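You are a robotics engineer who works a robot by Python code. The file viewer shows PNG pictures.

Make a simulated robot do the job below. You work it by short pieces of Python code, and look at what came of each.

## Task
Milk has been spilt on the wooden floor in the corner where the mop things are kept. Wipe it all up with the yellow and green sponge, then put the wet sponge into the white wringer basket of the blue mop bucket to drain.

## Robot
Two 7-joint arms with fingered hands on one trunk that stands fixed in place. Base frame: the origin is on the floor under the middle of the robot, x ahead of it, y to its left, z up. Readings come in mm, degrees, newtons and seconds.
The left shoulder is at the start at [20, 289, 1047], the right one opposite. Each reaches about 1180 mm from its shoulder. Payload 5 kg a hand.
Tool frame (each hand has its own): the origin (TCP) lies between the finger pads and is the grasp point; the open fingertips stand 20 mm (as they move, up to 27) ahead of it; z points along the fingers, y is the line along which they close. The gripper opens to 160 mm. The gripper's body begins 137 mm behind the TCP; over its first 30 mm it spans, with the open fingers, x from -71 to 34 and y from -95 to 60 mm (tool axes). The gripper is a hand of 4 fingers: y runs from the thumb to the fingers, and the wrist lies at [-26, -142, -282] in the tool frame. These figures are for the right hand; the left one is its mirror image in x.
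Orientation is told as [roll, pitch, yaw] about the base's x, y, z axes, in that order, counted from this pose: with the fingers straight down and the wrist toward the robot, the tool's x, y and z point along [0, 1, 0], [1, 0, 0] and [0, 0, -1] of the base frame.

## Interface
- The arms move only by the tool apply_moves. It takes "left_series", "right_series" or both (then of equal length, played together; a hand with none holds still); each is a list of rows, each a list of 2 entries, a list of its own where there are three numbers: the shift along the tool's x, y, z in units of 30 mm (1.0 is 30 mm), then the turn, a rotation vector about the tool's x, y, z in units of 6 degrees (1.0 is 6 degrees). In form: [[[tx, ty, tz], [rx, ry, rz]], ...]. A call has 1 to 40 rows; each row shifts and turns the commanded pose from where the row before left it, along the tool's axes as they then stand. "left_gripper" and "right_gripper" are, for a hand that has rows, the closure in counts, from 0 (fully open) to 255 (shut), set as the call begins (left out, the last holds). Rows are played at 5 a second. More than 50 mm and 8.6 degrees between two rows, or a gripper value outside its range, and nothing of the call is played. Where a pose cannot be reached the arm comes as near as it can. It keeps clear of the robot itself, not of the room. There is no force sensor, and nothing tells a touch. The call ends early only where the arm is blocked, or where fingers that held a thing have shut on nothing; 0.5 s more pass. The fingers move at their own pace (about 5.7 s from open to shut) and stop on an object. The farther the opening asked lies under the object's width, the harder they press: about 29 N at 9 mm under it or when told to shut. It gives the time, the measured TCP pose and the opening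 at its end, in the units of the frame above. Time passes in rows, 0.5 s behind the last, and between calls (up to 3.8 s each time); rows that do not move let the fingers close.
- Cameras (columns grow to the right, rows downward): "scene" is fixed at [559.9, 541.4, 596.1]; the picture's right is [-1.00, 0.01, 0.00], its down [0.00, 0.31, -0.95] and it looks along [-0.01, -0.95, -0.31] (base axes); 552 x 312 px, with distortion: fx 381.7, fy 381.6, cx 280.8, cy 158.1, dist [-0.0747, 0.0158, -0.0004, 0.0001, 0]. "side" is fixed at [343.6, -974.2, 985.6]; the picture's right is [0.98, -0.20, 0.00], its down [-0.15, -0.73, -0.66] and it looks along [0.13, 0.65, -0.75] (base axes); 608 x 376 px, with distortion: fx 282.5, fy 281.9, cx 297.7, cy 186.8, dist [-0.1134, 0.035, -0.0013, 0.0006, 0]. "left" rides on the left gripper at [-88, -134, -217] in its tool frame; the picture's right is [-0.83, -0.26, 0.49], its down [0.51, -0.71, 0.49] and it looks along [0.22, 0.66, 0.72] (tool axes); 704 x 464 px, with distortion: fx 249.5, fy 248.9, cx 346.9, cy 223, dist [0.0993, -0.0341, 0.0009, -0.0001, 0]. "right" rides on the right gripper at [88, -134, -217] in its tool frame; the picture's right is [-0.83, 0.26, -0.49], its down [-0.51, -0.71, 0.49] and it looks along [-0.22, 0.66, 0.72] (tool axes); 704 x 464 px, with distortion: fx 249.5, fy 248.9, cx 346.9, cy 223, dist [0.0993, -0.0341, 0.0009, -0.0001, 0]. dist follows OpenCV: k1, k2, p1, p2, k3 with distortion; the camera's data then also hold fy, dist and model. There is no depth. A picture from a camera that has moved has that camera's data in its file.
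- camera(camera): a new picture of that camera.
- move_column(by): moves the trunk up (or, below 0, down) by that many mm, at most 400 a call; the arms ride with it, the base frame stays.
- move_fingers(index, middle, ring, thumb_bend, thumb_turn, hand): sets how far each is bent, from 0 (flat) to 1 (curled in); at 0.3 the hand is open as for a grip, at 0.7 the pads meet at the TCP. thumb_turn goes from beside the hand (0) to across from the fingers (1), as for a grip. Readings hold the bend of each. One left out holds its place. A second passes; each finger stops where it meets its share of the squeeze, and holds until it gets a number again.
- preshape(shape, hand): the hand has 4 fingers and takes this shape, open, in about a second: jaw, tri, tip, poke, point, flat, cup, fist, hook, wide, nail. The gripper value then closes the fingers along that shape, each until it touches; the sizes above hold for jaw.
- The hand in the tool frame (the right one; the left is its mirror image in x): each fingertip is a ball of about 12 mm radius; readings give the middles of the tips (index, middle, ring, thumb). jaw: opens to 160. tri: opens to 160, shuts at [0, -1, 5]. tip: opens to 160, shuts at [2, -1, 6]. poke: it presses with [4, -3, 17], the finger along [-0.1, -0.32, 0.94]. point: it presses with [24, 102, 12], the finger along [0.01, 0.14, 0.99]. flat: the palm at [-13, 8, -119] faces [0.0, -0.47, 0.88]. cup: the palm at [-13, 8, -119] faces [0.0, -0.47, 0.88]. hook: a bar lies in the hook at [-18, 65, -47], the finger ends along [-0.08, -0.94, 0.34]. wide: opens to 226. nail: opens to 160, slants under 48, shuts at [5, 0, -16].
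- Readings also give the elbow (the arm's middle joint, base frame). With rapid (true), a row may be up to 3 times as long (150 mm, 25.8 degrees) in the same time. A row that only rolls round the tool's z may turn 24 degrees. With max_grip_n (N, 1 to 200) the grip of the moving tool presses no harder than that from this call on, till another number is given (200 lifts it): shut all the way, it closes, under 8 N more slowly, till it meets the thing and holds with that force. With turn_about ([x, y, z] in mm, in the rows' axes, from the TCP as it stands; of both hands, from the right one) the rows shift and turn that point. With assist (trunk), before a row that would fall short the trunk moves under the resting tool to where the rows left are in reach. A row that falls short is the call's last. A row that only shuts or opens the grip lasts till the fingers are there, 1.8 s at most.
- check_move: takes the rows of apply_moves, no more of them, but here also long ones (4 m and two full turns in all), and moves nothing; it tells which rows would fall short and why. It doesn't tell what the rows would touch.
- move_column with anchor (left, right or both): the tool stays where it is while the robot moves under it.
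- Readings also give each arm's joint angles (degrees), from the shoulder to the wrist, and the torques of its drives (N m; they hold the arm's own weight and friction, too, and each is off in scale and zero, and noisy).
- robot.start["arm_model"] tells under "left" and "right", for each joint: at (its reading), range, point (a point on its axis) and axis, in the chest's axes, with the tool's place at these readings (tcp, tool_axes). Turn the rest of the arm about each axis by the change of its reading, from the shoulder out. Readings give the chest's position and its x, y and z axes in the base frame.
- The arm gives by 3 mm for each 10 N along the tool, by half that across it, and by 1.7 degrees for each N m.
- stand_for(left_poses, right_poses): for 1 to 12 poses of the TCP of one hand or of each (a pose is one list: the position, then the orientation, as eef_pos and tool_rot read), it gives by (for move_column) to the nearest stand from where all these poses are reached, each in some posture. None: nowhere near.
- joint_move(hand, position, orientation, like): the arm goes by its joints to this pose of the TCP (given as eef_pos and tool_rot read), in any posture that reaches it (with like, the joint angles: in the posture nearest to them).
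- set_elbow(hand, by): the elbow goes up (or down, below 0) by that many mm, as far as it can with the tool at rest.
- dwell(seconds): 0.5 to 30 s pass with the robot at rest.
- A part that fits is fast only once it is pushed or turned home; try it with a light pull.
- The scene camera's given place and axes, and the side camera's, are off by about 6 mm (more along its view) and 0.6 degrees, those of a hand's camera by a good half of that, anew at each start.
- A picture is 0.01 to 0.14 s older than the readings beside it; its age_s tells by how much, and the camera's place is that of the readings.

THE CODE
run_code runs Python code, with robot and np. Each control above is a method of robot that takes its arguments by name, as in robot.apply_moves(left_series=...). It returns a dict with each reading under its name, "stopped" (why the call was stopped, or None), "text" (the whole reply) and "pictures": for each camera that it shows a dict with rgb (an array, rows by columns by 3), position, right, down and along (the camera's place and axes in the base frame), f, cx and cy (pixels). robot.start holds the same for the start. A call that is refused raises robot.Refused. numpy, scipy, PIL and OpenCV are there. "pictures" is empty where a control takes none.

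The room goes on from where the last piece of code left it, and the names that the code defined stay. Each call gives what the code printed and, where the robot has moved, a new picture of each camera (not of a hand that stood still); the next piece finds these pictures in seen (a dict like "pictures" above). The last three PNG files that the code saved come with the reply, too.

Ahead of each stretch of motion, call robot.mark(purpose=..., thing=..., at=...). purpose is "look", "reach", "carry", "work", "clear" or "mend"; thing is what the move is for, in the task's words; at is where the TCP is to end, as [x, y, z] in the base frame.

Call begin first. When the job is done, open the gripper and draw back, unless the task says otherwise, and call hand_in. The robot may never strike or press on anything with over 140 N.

Request:
begin()

```text
The code runs in /workdir/runs/start0.
time_s: 0.0
left_eef_pos: [760.8, -4.8, 539.1]
left_tool_rot: [0.0, 0.1, 0.0]
left_opening: 159.6
left_shape: jaw
left_bend: [0.3, 0.3, 0.3, 0.3, 0.97]
left_fingertips: [[-11.5, 91.0, 4.6], [18.8, 92.2, 6.0], [47.7, 92.9, -0.6], [0.3, -92.8, 3.5]]
left_joint angles: [107.6, -6.7, 27.8, 83.7, 62.6, 32.1, -62.4]
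left_joint torques: [49.0, 6.17, 6.2, -14.38, -2.0, 1.39, 0.5]
left_elbow: [450.0, 221.5, 1152.3]
right_eef_pos: [335.4, -497.6, 488.8]
right_tool_rot: [0.0, -0.1, -0.2]
right_opening: 159.6
right_shape: jaw
right_bend: [0.3, 0.3, 0.3, 0.3, 0.97]
right_fingertips: [[10.6, 90.8, 4.9], [-18.5, 92.2, 6.1], [-47.6, 93.1, -0.2], [0.5, -92.5, 2.2]]
right_joint angles: [104.2, 23.6, -29.8, 134.8, -37.7, 75.1, 2.4]
right_joint torques: [42.61, -1.48, -4.78, 5.16, -0.29, 2.58, 0.31]
right_elbow: [420.0, -485.8, 1119.9]
trunk travel left (down, up): [-49.0, 641.0]
chest position: [7.1, -4.1, 1045.3]
chest axes: [[1.0, -0.0002, -0.0073], [0.0002, 1.0, 0.003], [0.0073, -0.003, 1.0]]
at 0 s; pictures: scene, right, left, side
```

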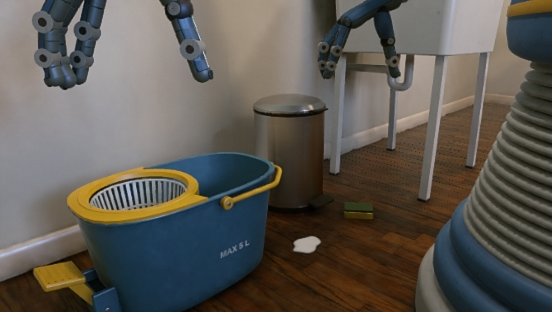

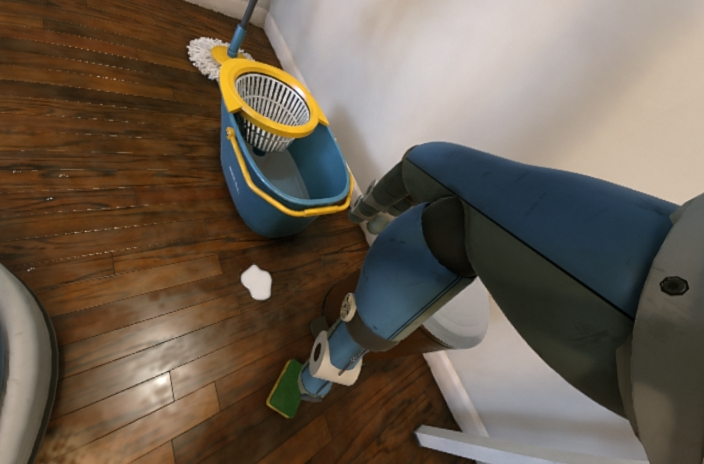

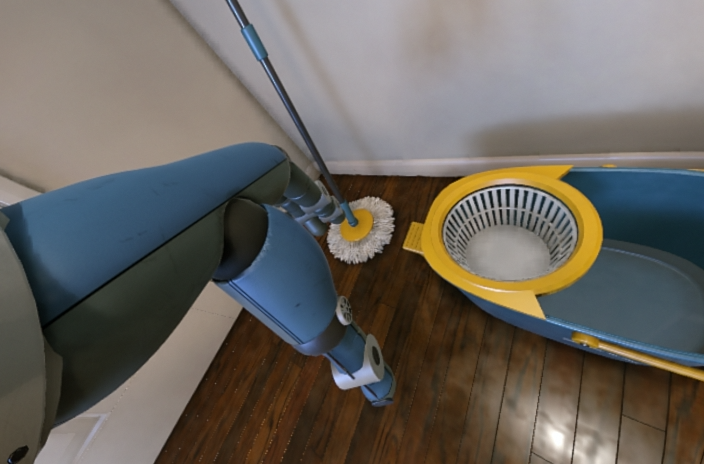

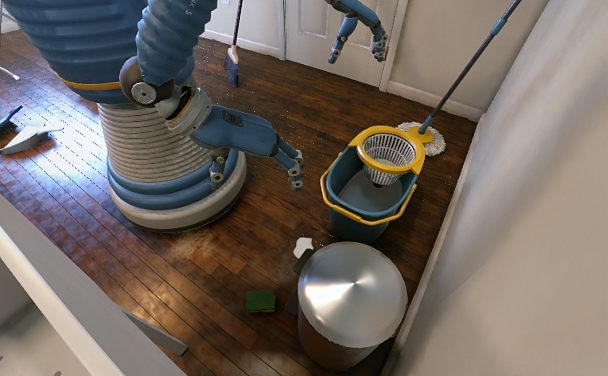

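```python
import cv2, json
from PIL import Image
S=robot.start
print(S.keys())
P=S['pictures']
for k,p in P.items():
    print(k,{a:(b if a!='rgb' else b.shape) for a,b in p.items()})
print(S['arm_model'])
def save(p,name,box=None,sc=3):
    im=Image.fromarray(p['rgb'])
    if box: im=im.crop(box)
    im=im.resize((int(im.width*sc),int(im.height*sc)),Image.BICUBIC); im.save(name)
save(P['scene'],'a.png',None,2.5);save(P['side'],'b.png',None,2.5);save(P['right'],'c.png',None,2)
```

```text
dict_keys(['stopped', 'text', 'time_s', 'left_eef_pos', 'left_tool_rot', 'left_opening', 'left_shape', 'left_bend', 'left_fingertips', 'left_joint angles', 'left_joint torques', 'left_elbow', 'right_eef_pos', 'right_tool_rot', 'right_opening', 'right_shape', 'right_bend', 'right_fingertips', 'right_joint angles', 'right_joint torques', 'right_elbow', 'trunk travel left (down, up)', 'chest position', 'chest axes', 'pictures', 'arm_model'])
scene {'position': array([559.9, 541.4, 596.1]), 'right': array([-1.    ,  0.0086,  0.    ]), 'down': array([ 0.0026,  0.3057, -0.9521]), 'along': array([-0.0082, -0.9521, -0.3057]), 'f': 381.7, 'cx': 280.8, 'cy': 158.1, 'fy': 381.6, 'dist': array([-0.0747,  0.0158, -0.0004,  0.0001,  0.    ]), 'model': 'radial', 'age_s': 0.044, 'rgb': (312, 552, 3)}
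right {'position': array([ 203. , -411.5,  706.7]), 'right': array([ 0.26  , -0.8349,  0.4851]), 'down': array([-0.7097, -0.5059, -0.4902]), 'along': array([ 0.6548, -0.217 , -0.7241]), 'f': 249.5, 'cx': 346.9, 'cy': 223.0, 'fy': 248.9, 'dist': array([ 0.0993, -0.0341,  0.0009, -0.0001,  0.    ]), 'model': 'radial', 'age_s': 0.015, 'rgb': (464, 704, 3)}
left {'position': array([628.9, -93.2, 754.9]), 'right': array([-0.2597, -0.8341, -0.4867]), 'down': array([-0.7095,  0.5067, -0.4898]), 'along': array([ 0.6551,  0.2181, -0.7234]), 'f': 249.5, 'cx': 346.9, 'cy': 223.0, 'fy': 248.9, 'dist': array([ 0.0993, -0.0341,  0.0009, -0.0001,  0.    ]), 'model': 'radial', 'age_s': 0.028, 'rgb': (464, 704, 3)}
side {'position': array([ 343.6, -974.2,  985.6]), 'right': array([ 0.9804, -0.1968,  0.    ]), 'down': array([-0.1473, -0.7339, -0.6631]), 'along': array([ 0.1305,  0.6501, -0.7485]), 'f': 282.5, 'cx': 297.7, 'cy': 186.8, 'fy': 281.9, 'dist': array([-0.1134,  0.035 , -0.0013,  0.0006,  0.    ]), 'model': 'radial', 'age_s': 0.023, 'rgb': (376, 608, 3)}
{'left': {'at': [107.62, -6.67, 27.78, 83.71, 62.6, 32.05, -62.43], 'range': [[-66.0, 170.0], [-23.0, 147.0], [-147.0, 147.0], [2.0, 144.0], [-164.0, 164.0], [-115.0, 115.0], [-172.0, 172.0]], 'point': [[12.4, 211.4, 0.4], [12.4, 292.2, 0.2], [139.1, 276.7, 41.5], [442.5, 224.6, 108.2], [517.0, 159.6, 14.0], [608.2, 26.2, -215.5], [641.8, 25.9, -259.0]], 'axis': [[0.0, -1.0, 0.003], [-0.3096, 0.0028, 0.9509], [-0.9444, 0.1152, -0.3079], [0.242, 0.8776, -0.4139], [-0.3247, 0.4753, 0.8178], [0.7004, -0.4603, 0.5456], [-0.6125, 0.0049, 0.7904]], 'slides': [False, False, False, False, False, False, False], 'tcp': [754.4, -1.9, -495.4], 'tool_axes': [[0.0007, 1.0, -0.0056], [0.9999, -0.0006, 0.0135], [0.0135, -0.0056, -0.9999]]}, 'right':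 {'at': [104.22, 23.55, -29.81, 134.82, -37.73, 75.12, 2.38], 'range': [[-66.0, 170.0], [-23.0, 147.0], [-147.0, 147.0], [2.0, 144.0], [-164.0, 164.0], [-115.0, 115.0], [-172.0, 172.0]], 'point': [[12.4, -205.1, 1.6], [12.4, -285.9, 1.9], [131.4, -339.5, 33.1], [410.0, -480.2, 75.2], [352.4, -507.0, -45.6], [182.3, -519.3, -268.6], [216.0, -519.6, -312.1]], 'axis': [[0.0, -1.0, 0.003], [0.2527, -0.0029, -0.9675], [0.8869, -0.3989, 0.2329], [0.4611, 0.7943, -0.3957], [-0.6059, -0.0439, -0.7943], [0.0321, -0.999, 0.0308], [0.6127, -0.0047, -0.7903]], 'slides': [False, False, False, False, False, False, False], 'tcp': [328.6, -494.5, -548.7], 'tool_axes': [[0.0008, 1.0, -0.0053], [0.9999, -0.0007, 0.0136], [0.0136, -0.0054, -0.9999]]}}
at 0 s; pictures: a.png, b.png, c.png
```

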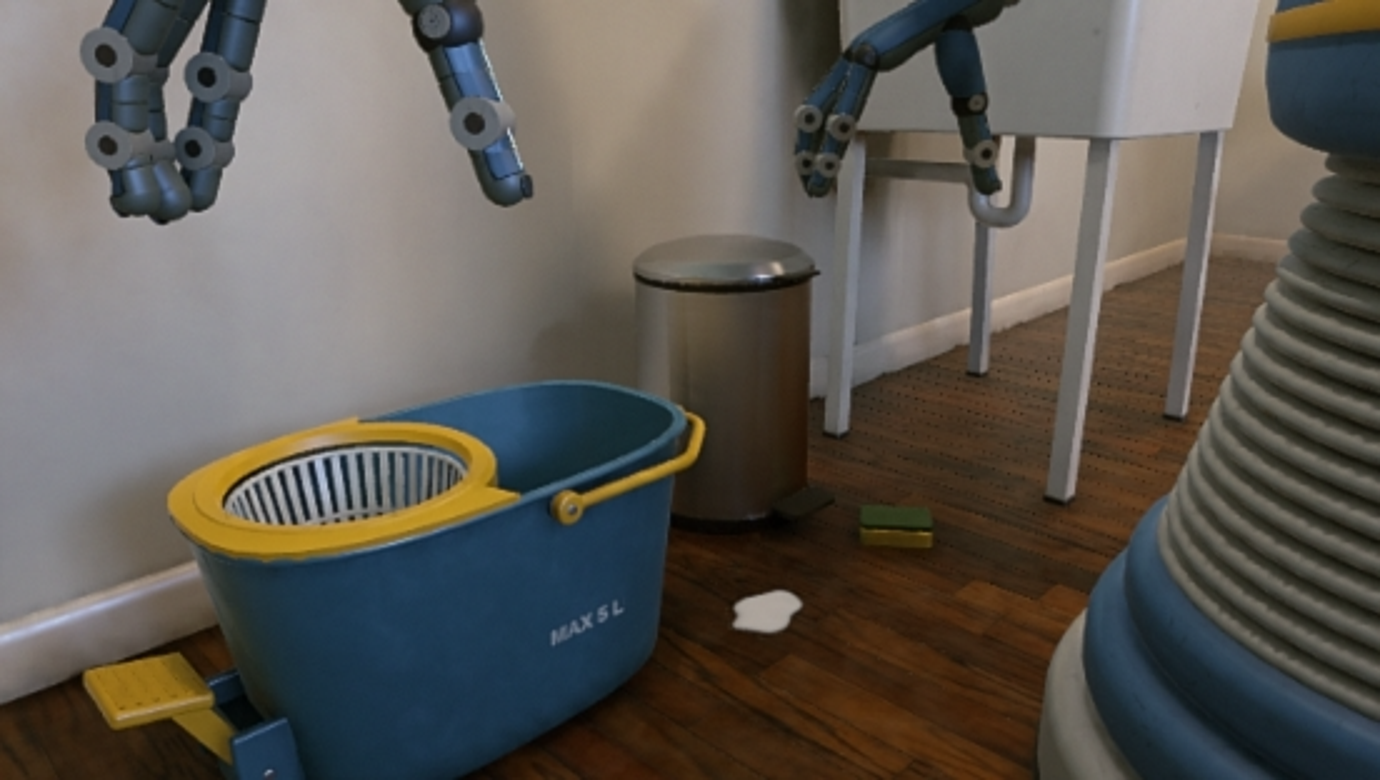

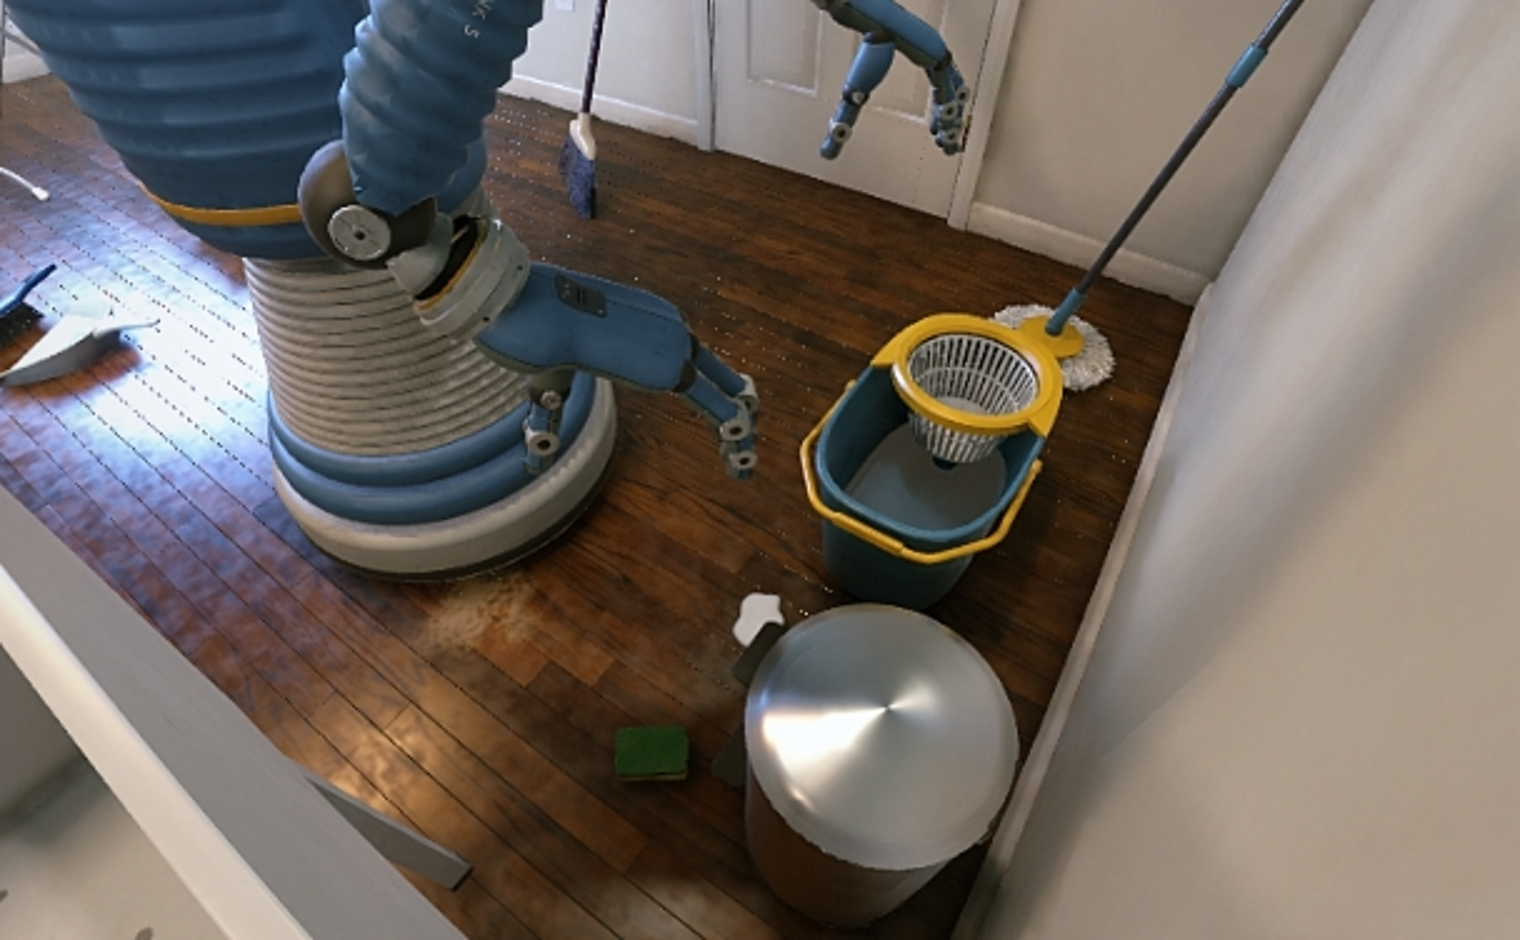

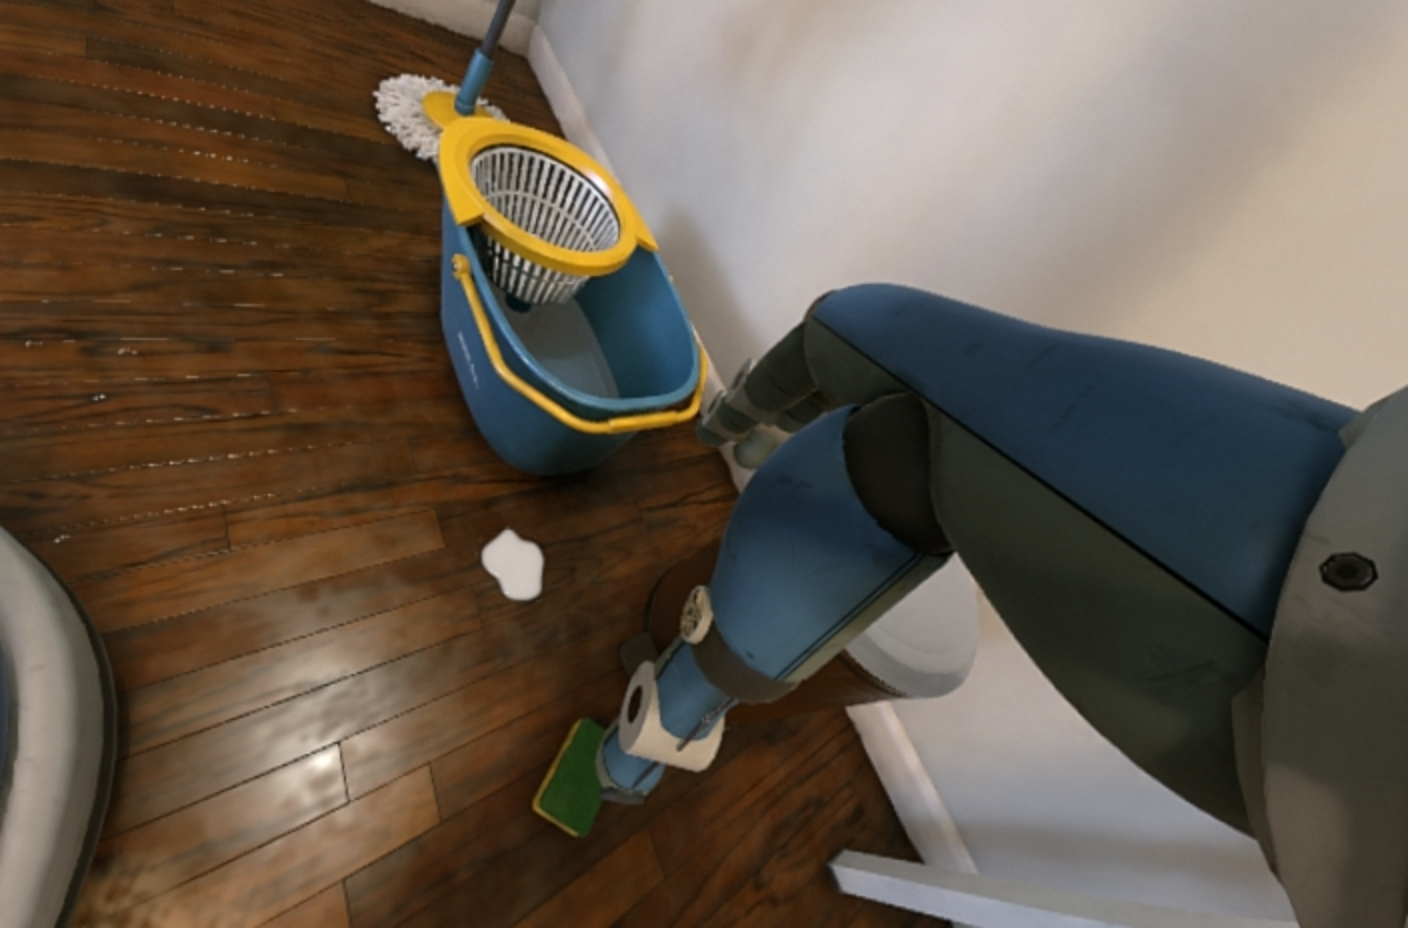

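```python
from scipy.spatial.transform import Rotation as Rot
def K(p): return np.array([[p['f'],0,p['cx']],[0,p['fy'],p['cy']],[0,0,1.]])
def Rc(p): return np.array([p['right'],p['down'],p['along']])
def ray(p,u,v):
    n=cv2.undistortPointsIter(np.array([[[u,v]]],float),K(p),np.array(p['dist']),None,None,(3,50,1e-9))[0,0]
    d=Rc(p).T@np.array([n[0],n[1],1]); return d/np.linalg.norm(d)
def onz(p,u,v,z=0):
    d=ray(p,u,v); o=np.array(p['position']); return o+d*(z-o[2])/d[2]
def proj(p,X):
    X=np.atleast_2d(np.array(X,float)); c=(X-p['position'])@Rc(p).T
    return cv2.projectPoints(c,np.zeros(3),np.zeros(3),K(p),np.array(p['dist']))[0][:,0]
def tri(obs):
    A=np.zeros((3,3));b=np.zeros(3)
    for p,u,v in obs:
        d=ray(p,u,v);M=np.eye(3)-np.outer(d,d);A+=M;b+=M@p['position']
    X=np.linalg.solve(A,b)
    return X,[np.round(proj(p,X)[0]-[u,v],1) for p,u,v in obs]
def zoom(p,name,box,sc=10,gain=1.0,step=10,pts=None):
    im=np.clip(p['rgb'][box[1]:box[3],box[0]:box[2]].astype(float)*gain,0,255).astype(np.uint8)
    im=cv2.resize(im,None,fx=sc,fy=sc,interpolation=cv2.INTER_CUBIC)
    for u in range(-(-box[0]//step)*step,box[2],step):
        x=int((u-box[0]+.5)*sc);cv2.line(im,(x,0),(x,12),(255,255,0),1);cv2.putText(im,str(u),(x-14,25),0,.45,(255,255,0),1)
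        for v in range(-(-box[1]//step)*step,box[3],step):
            cv2.circle(im,(x,int((v-box[1]+.5)*sc)),1,(0,255,255),-1)
    for v in range(-(-box[1]//step)*step,box[3],step):
        y=int((v-box[1]+.5)*sc);cv2.line(im,(0,y),(12,y),(255,255,0),1);cv2.putText(im,str(v),(14,y+4),0,.45,(255,255,0),1)
    if pts is not None:
        for u,v in proj(p,pts):
            cv2.circle(im,(int((u-box[0]+.5)*sc),int((v-box[1]+.5)*sc)),3,(255,0,255),-1)
    Image.fromarray(im).save(name)
zoom(P['scene'],'a.png',(280,185,390,265),10,1.8)
zoom(P['side'],'b.png',(235,225,335,325),10,1.8)
zoom(P['right'],'c.png',(230,255,340,430),7,1.6)
```

```text
at 0 s; pictures: a.png, b.png, c.png
```

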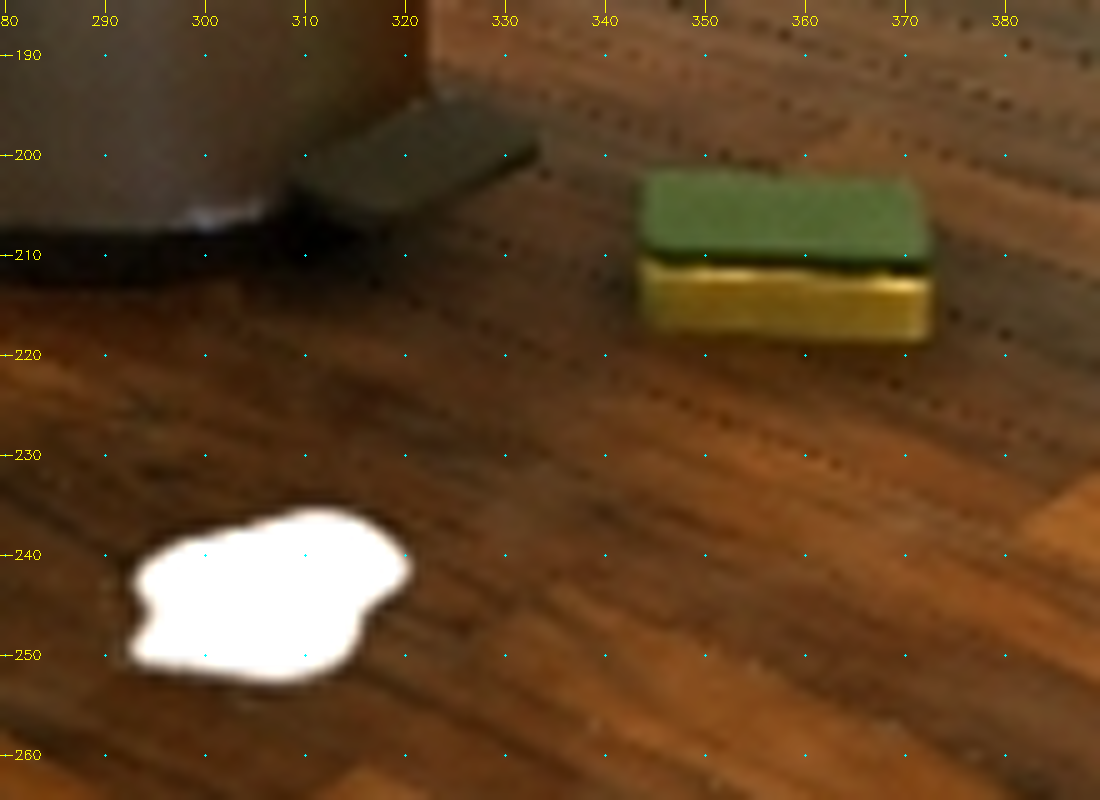

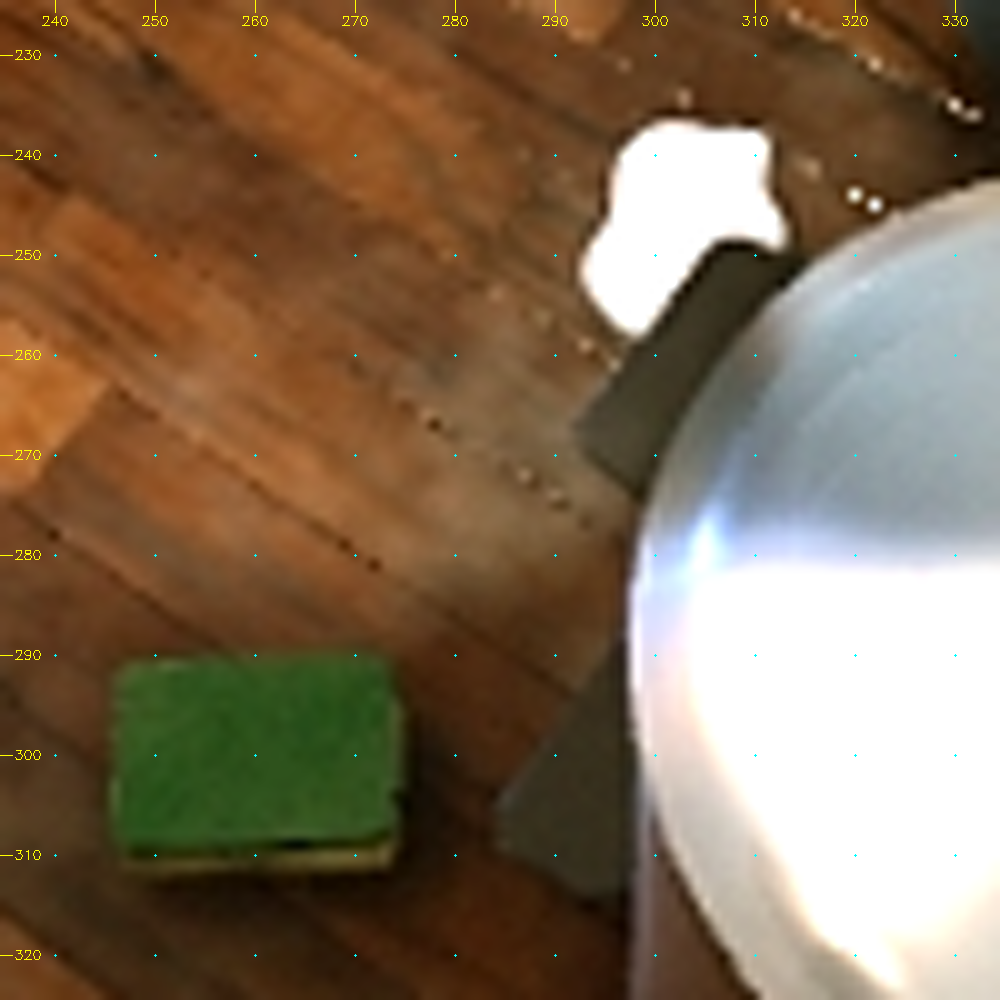

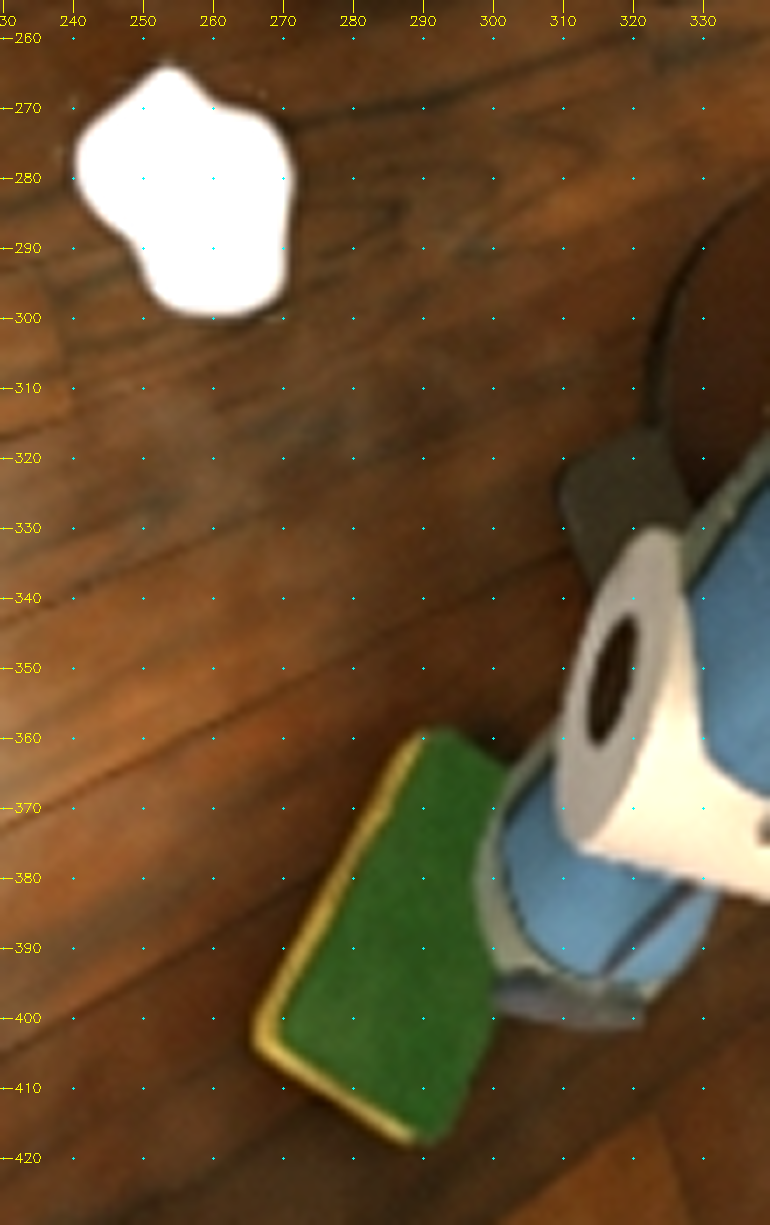

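```python
np.set_printoptions(precision=1,suppress=True)
sc,sd,rc,lc=P['scene'],P['side'],P['right'],P['left']
print('top corners')
# near-scene(+y) & -x corner
print(tri([(sc,373,210.5),(sd,245.8,290.3),(rc,268.3,402.5)]))
print(tri([(sc,343.5,209.2),(sd,273.8,289.5),(rc,291.5,357)]))
print(tri([(sc,371,202.5),(sd,245.8,309.7),(rc,291.5,419)]))
print(tri([(sc,344,201.3),(sd,274,307.7)]))
for z in (25,30,35):
    print(z,[onz(sd,u,v,z)[:2] for u,v in [(245.8,290.3),(273.8,289.5),(245.8,309.7),(274,307.7)]])
    print(z,[onz(sc,u,v,z)[:2] for u,v in [(373,210.5),(343.5,209.2),(371,202.5),(344,201.3)]])
    print(z,[onz(rc,u,v,z)[:2] for u,v in [(268.3,402.5),(291.5,357),(291.5,419)]])
print('bottom',onz(sc,372.5,219),onz(sc,344,217.8),onz(sd,247,312),onz(sd,273.5,311.3))
def puddle(p,box,th=120):
    im=p['rgb'][box[1]:box[3],box[0]:box[2]]
    m=(im.min(2)>th).astype(np.uint8)
    cs,_=cv2.findContours(m,cv2.RETR_EXTERNAL,cv2.CHAIN_APPROX_NONE)
    c=max(cs,key=len)[:,0]+[box[0],box[1]]
    return np.array([onz(p,u,v,1) for u,v in c])
pd={}
for n,p,b in [('sc',sc,(285,228,330,260)),('sd',sd,(288,232,315,260)),('rc',rc,(235,258,280,305))]:
    c=puddle(p,b,95);pd[n]=c;print(n,c.min(0),c.max(0),c.mean(0))
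import matplotlib; matplotlib.use('Agg')
```

```text
top corners
(array([ 246.9, -585.6,   51.7]), [array([0.5, 0.4]), array([ 1.4, -1. ]), array([0.8, 2.8])])
(array([ 339.9, -598.9,   49.5]), [array([1. , 0.8]), array([ 1.1, -1.2]), array([1.7, 1.2])])
(array([ 238.5, -648.9,   49.4]), [array([0.5, 1. ]), array([ 0.8, -1.5]), array([2.4, 2. ])])
(array([ 328.9, -664.6,   51.2]), [array([ 0.6, -0. ]), array([0.6, 0. ])])
25 [array([ 238.9, -577.4]), array([ 335.3, -592.6]), array([ 232.8, -644.9]), array([ 326.6, -655.6])]
25 [array([ 232.3, -644.3]), array([ 332.5, -656.5]), array([ 223.8, -710.5]), array([ 319.8, -722.6])]
25 [array([ 252.6, -588.8]), array([ 346.1, -600.9]), array([ 241.5, -651.1])]
30 [array([ 239.5, -579.5]), array([ 335.4, -594.6]), array([ 233.4, -646.6]), array([ 326.7, -657.3])]
30 [array([ 235.2, -633.9]), array([ 334.5, -646. ]), array([ 226.8, -699.5]), array([ 321.9, -711.6])]
30 [array([ 252.2, -587.5]), array([ 345. , -599.5]), array([ 241.2, -649.3])]
35 [array([ 240. , -581.5]), array([ 335.4, -596.6]), array([ 233.9, -648.3]), array([ 326.7, -658.9])]
35 [array([ 238.1, -623.6]), array([ 336.5, -635.5]), array([ 229.7, -688.6]), array([ 324. , -700.5])]
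35 [array([ 251.8, -586.2]), array([ 344. , -598.1]), array([ 240.9, -647.6])]
bottom [ 235.6 -629.5    0. ] [ 332.  -640.5    0. ] [ 233.2 -644.9    0. ] [ 322.6 -659.2    0. ]
sc [ 431.5 -514.8    1. ] [ 512.9 -421.7    1. ] [ 475.8 -466.6    1. ]
sd [ 430.5 -473.8    1. ] [ 512.4 -387.7    1. ] [ 473.2 -429.3    1. ]
rc [ 439.5 -485.6    1. ] [ 521.3 -393.     1. ] [ 480.  -440.9    1. ]
Traceback (most recent call last):
  File "code3", line 24, in <module>
    import matplotlib; matplotlib.use('Agg')
    ^^^^^^^^^^^^^^^^^
ModuleNotFoundError: No module named 'matplotlib'
at 0 s; pictures: none, as the robot has not moved
```

```python
zoom(P['scene'],'a.png',(55,85,345,312),5,1.4,20)
zoom(P['side'],'b.png',(280,110,460,376),5,1.2,20)
zoom(P['left'],'c.png',(390,140,704,400),4,1.2,20)
```

```text
at 0 s; pictures: a.png, b.png, c.png
```

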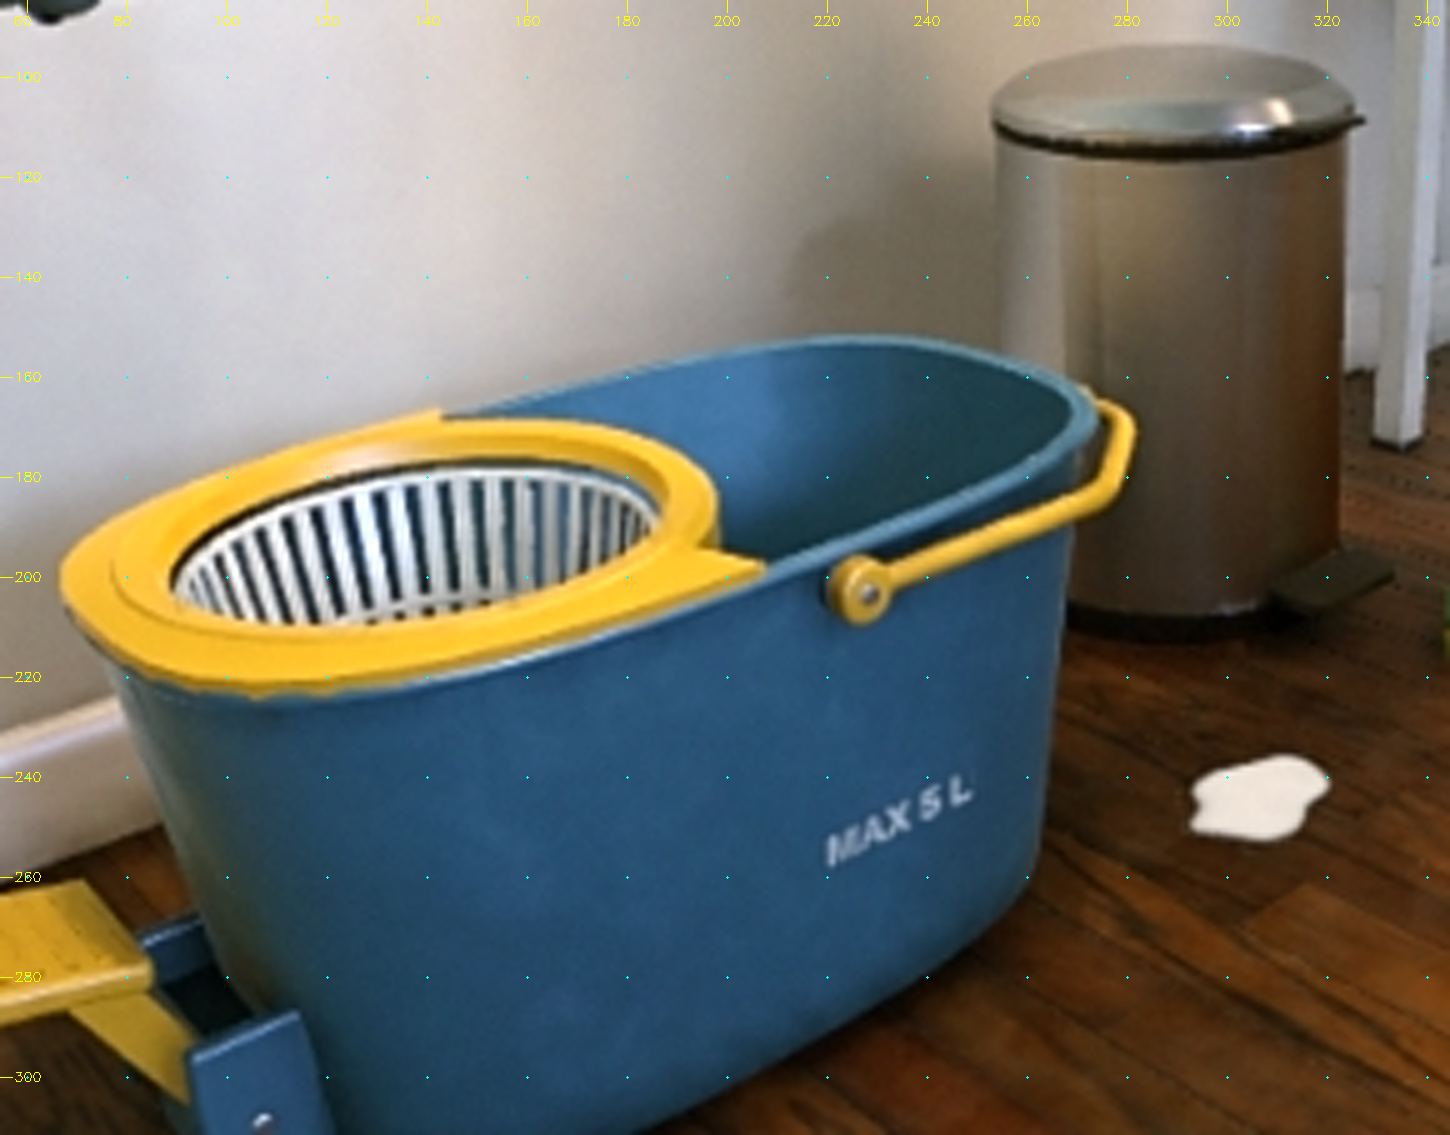

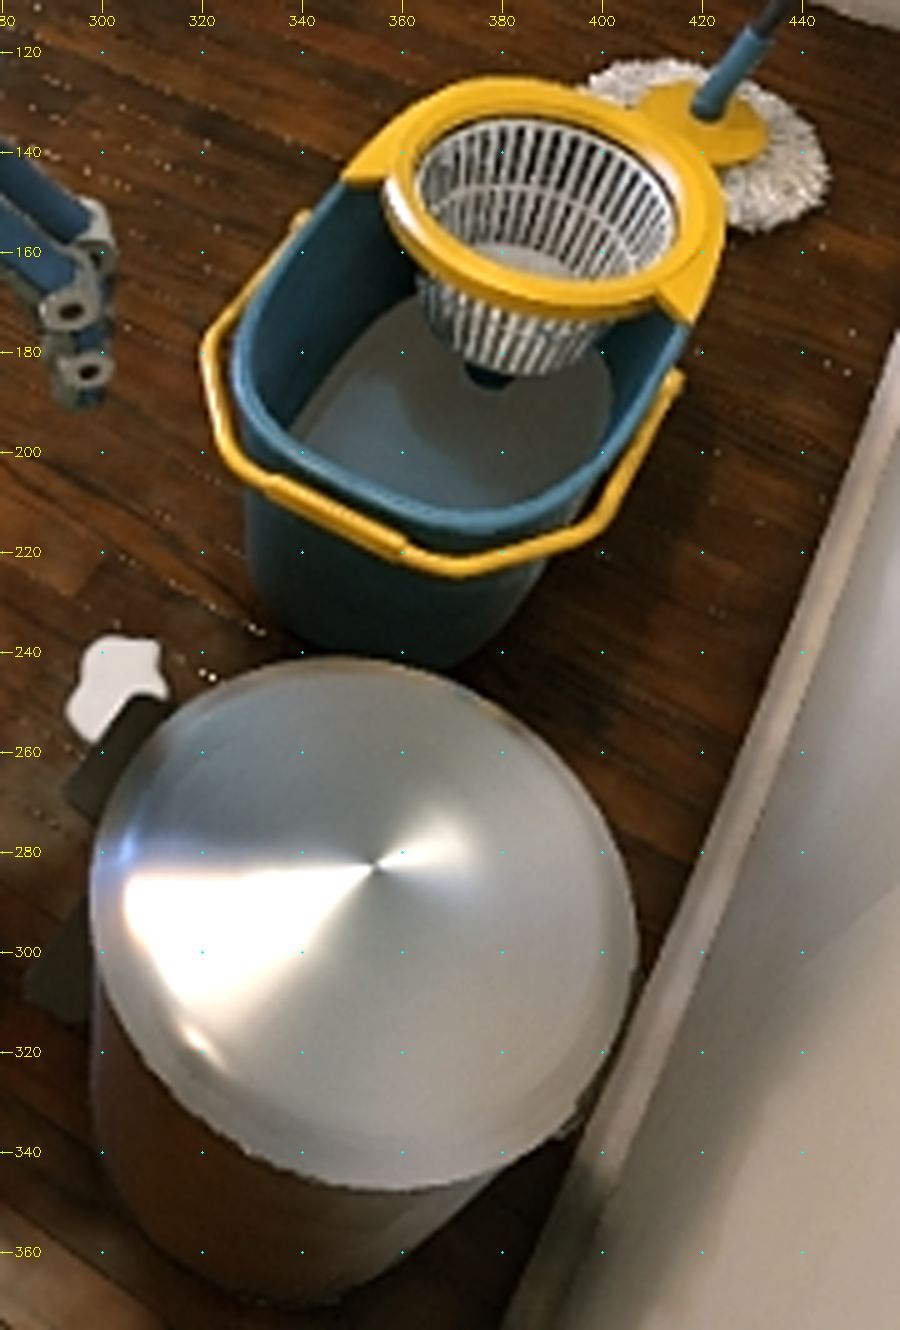

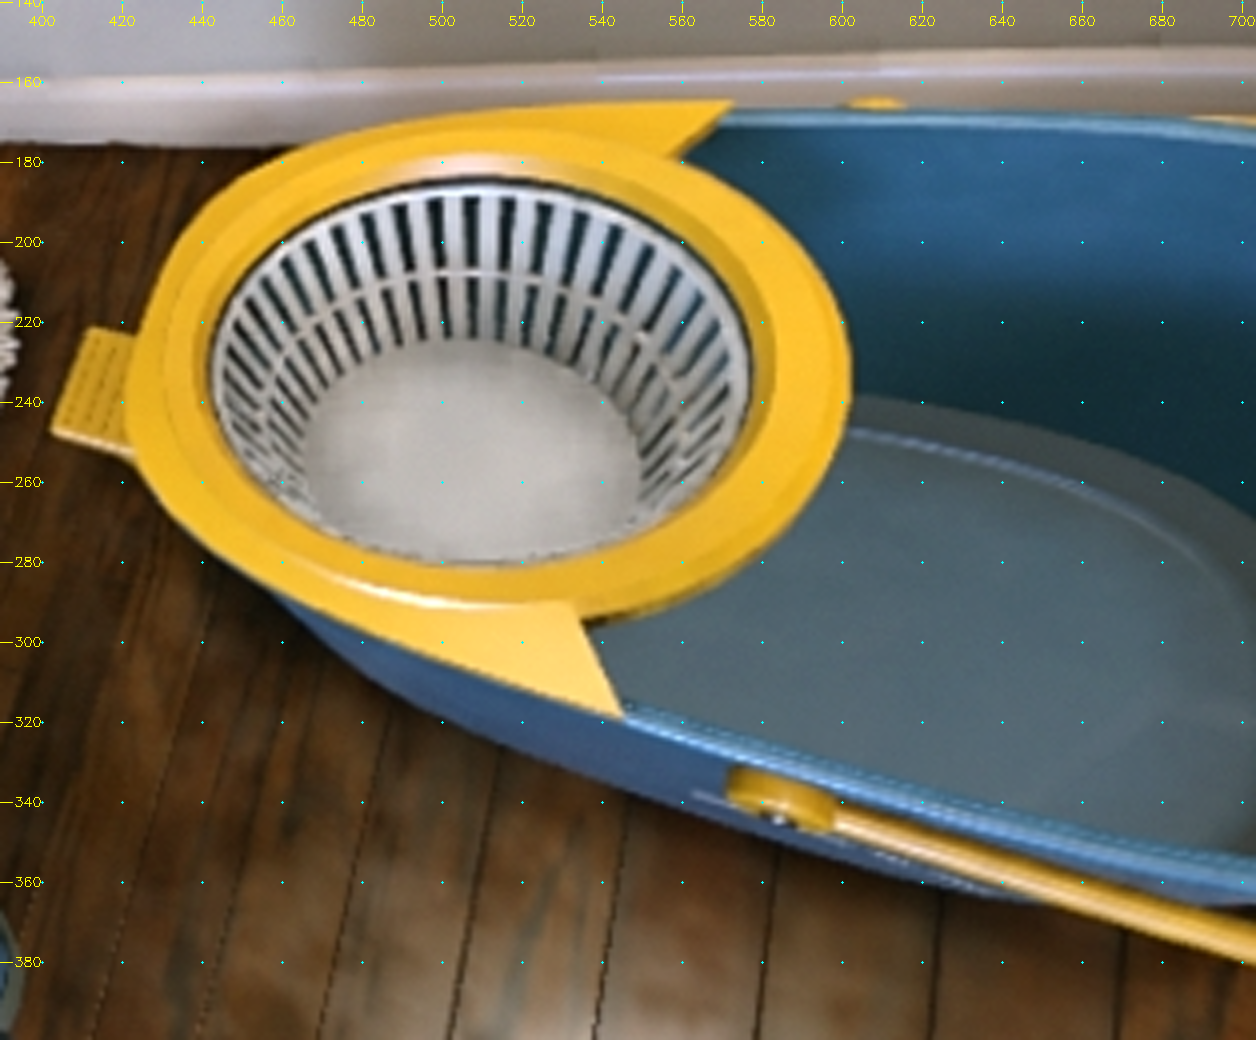

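```python
zoom(P['right'],'a.png',(205,45,365,245),6,1.2,10)
zoom(P['scene'],'b.png',(20,0,430,100),3.5,1.6,20)
zoom(P['side'],'c.png',(100,0,400,240),5,1.4,20)
```

```text
at 0 s; pictures: a.png, b.png, c.png
```

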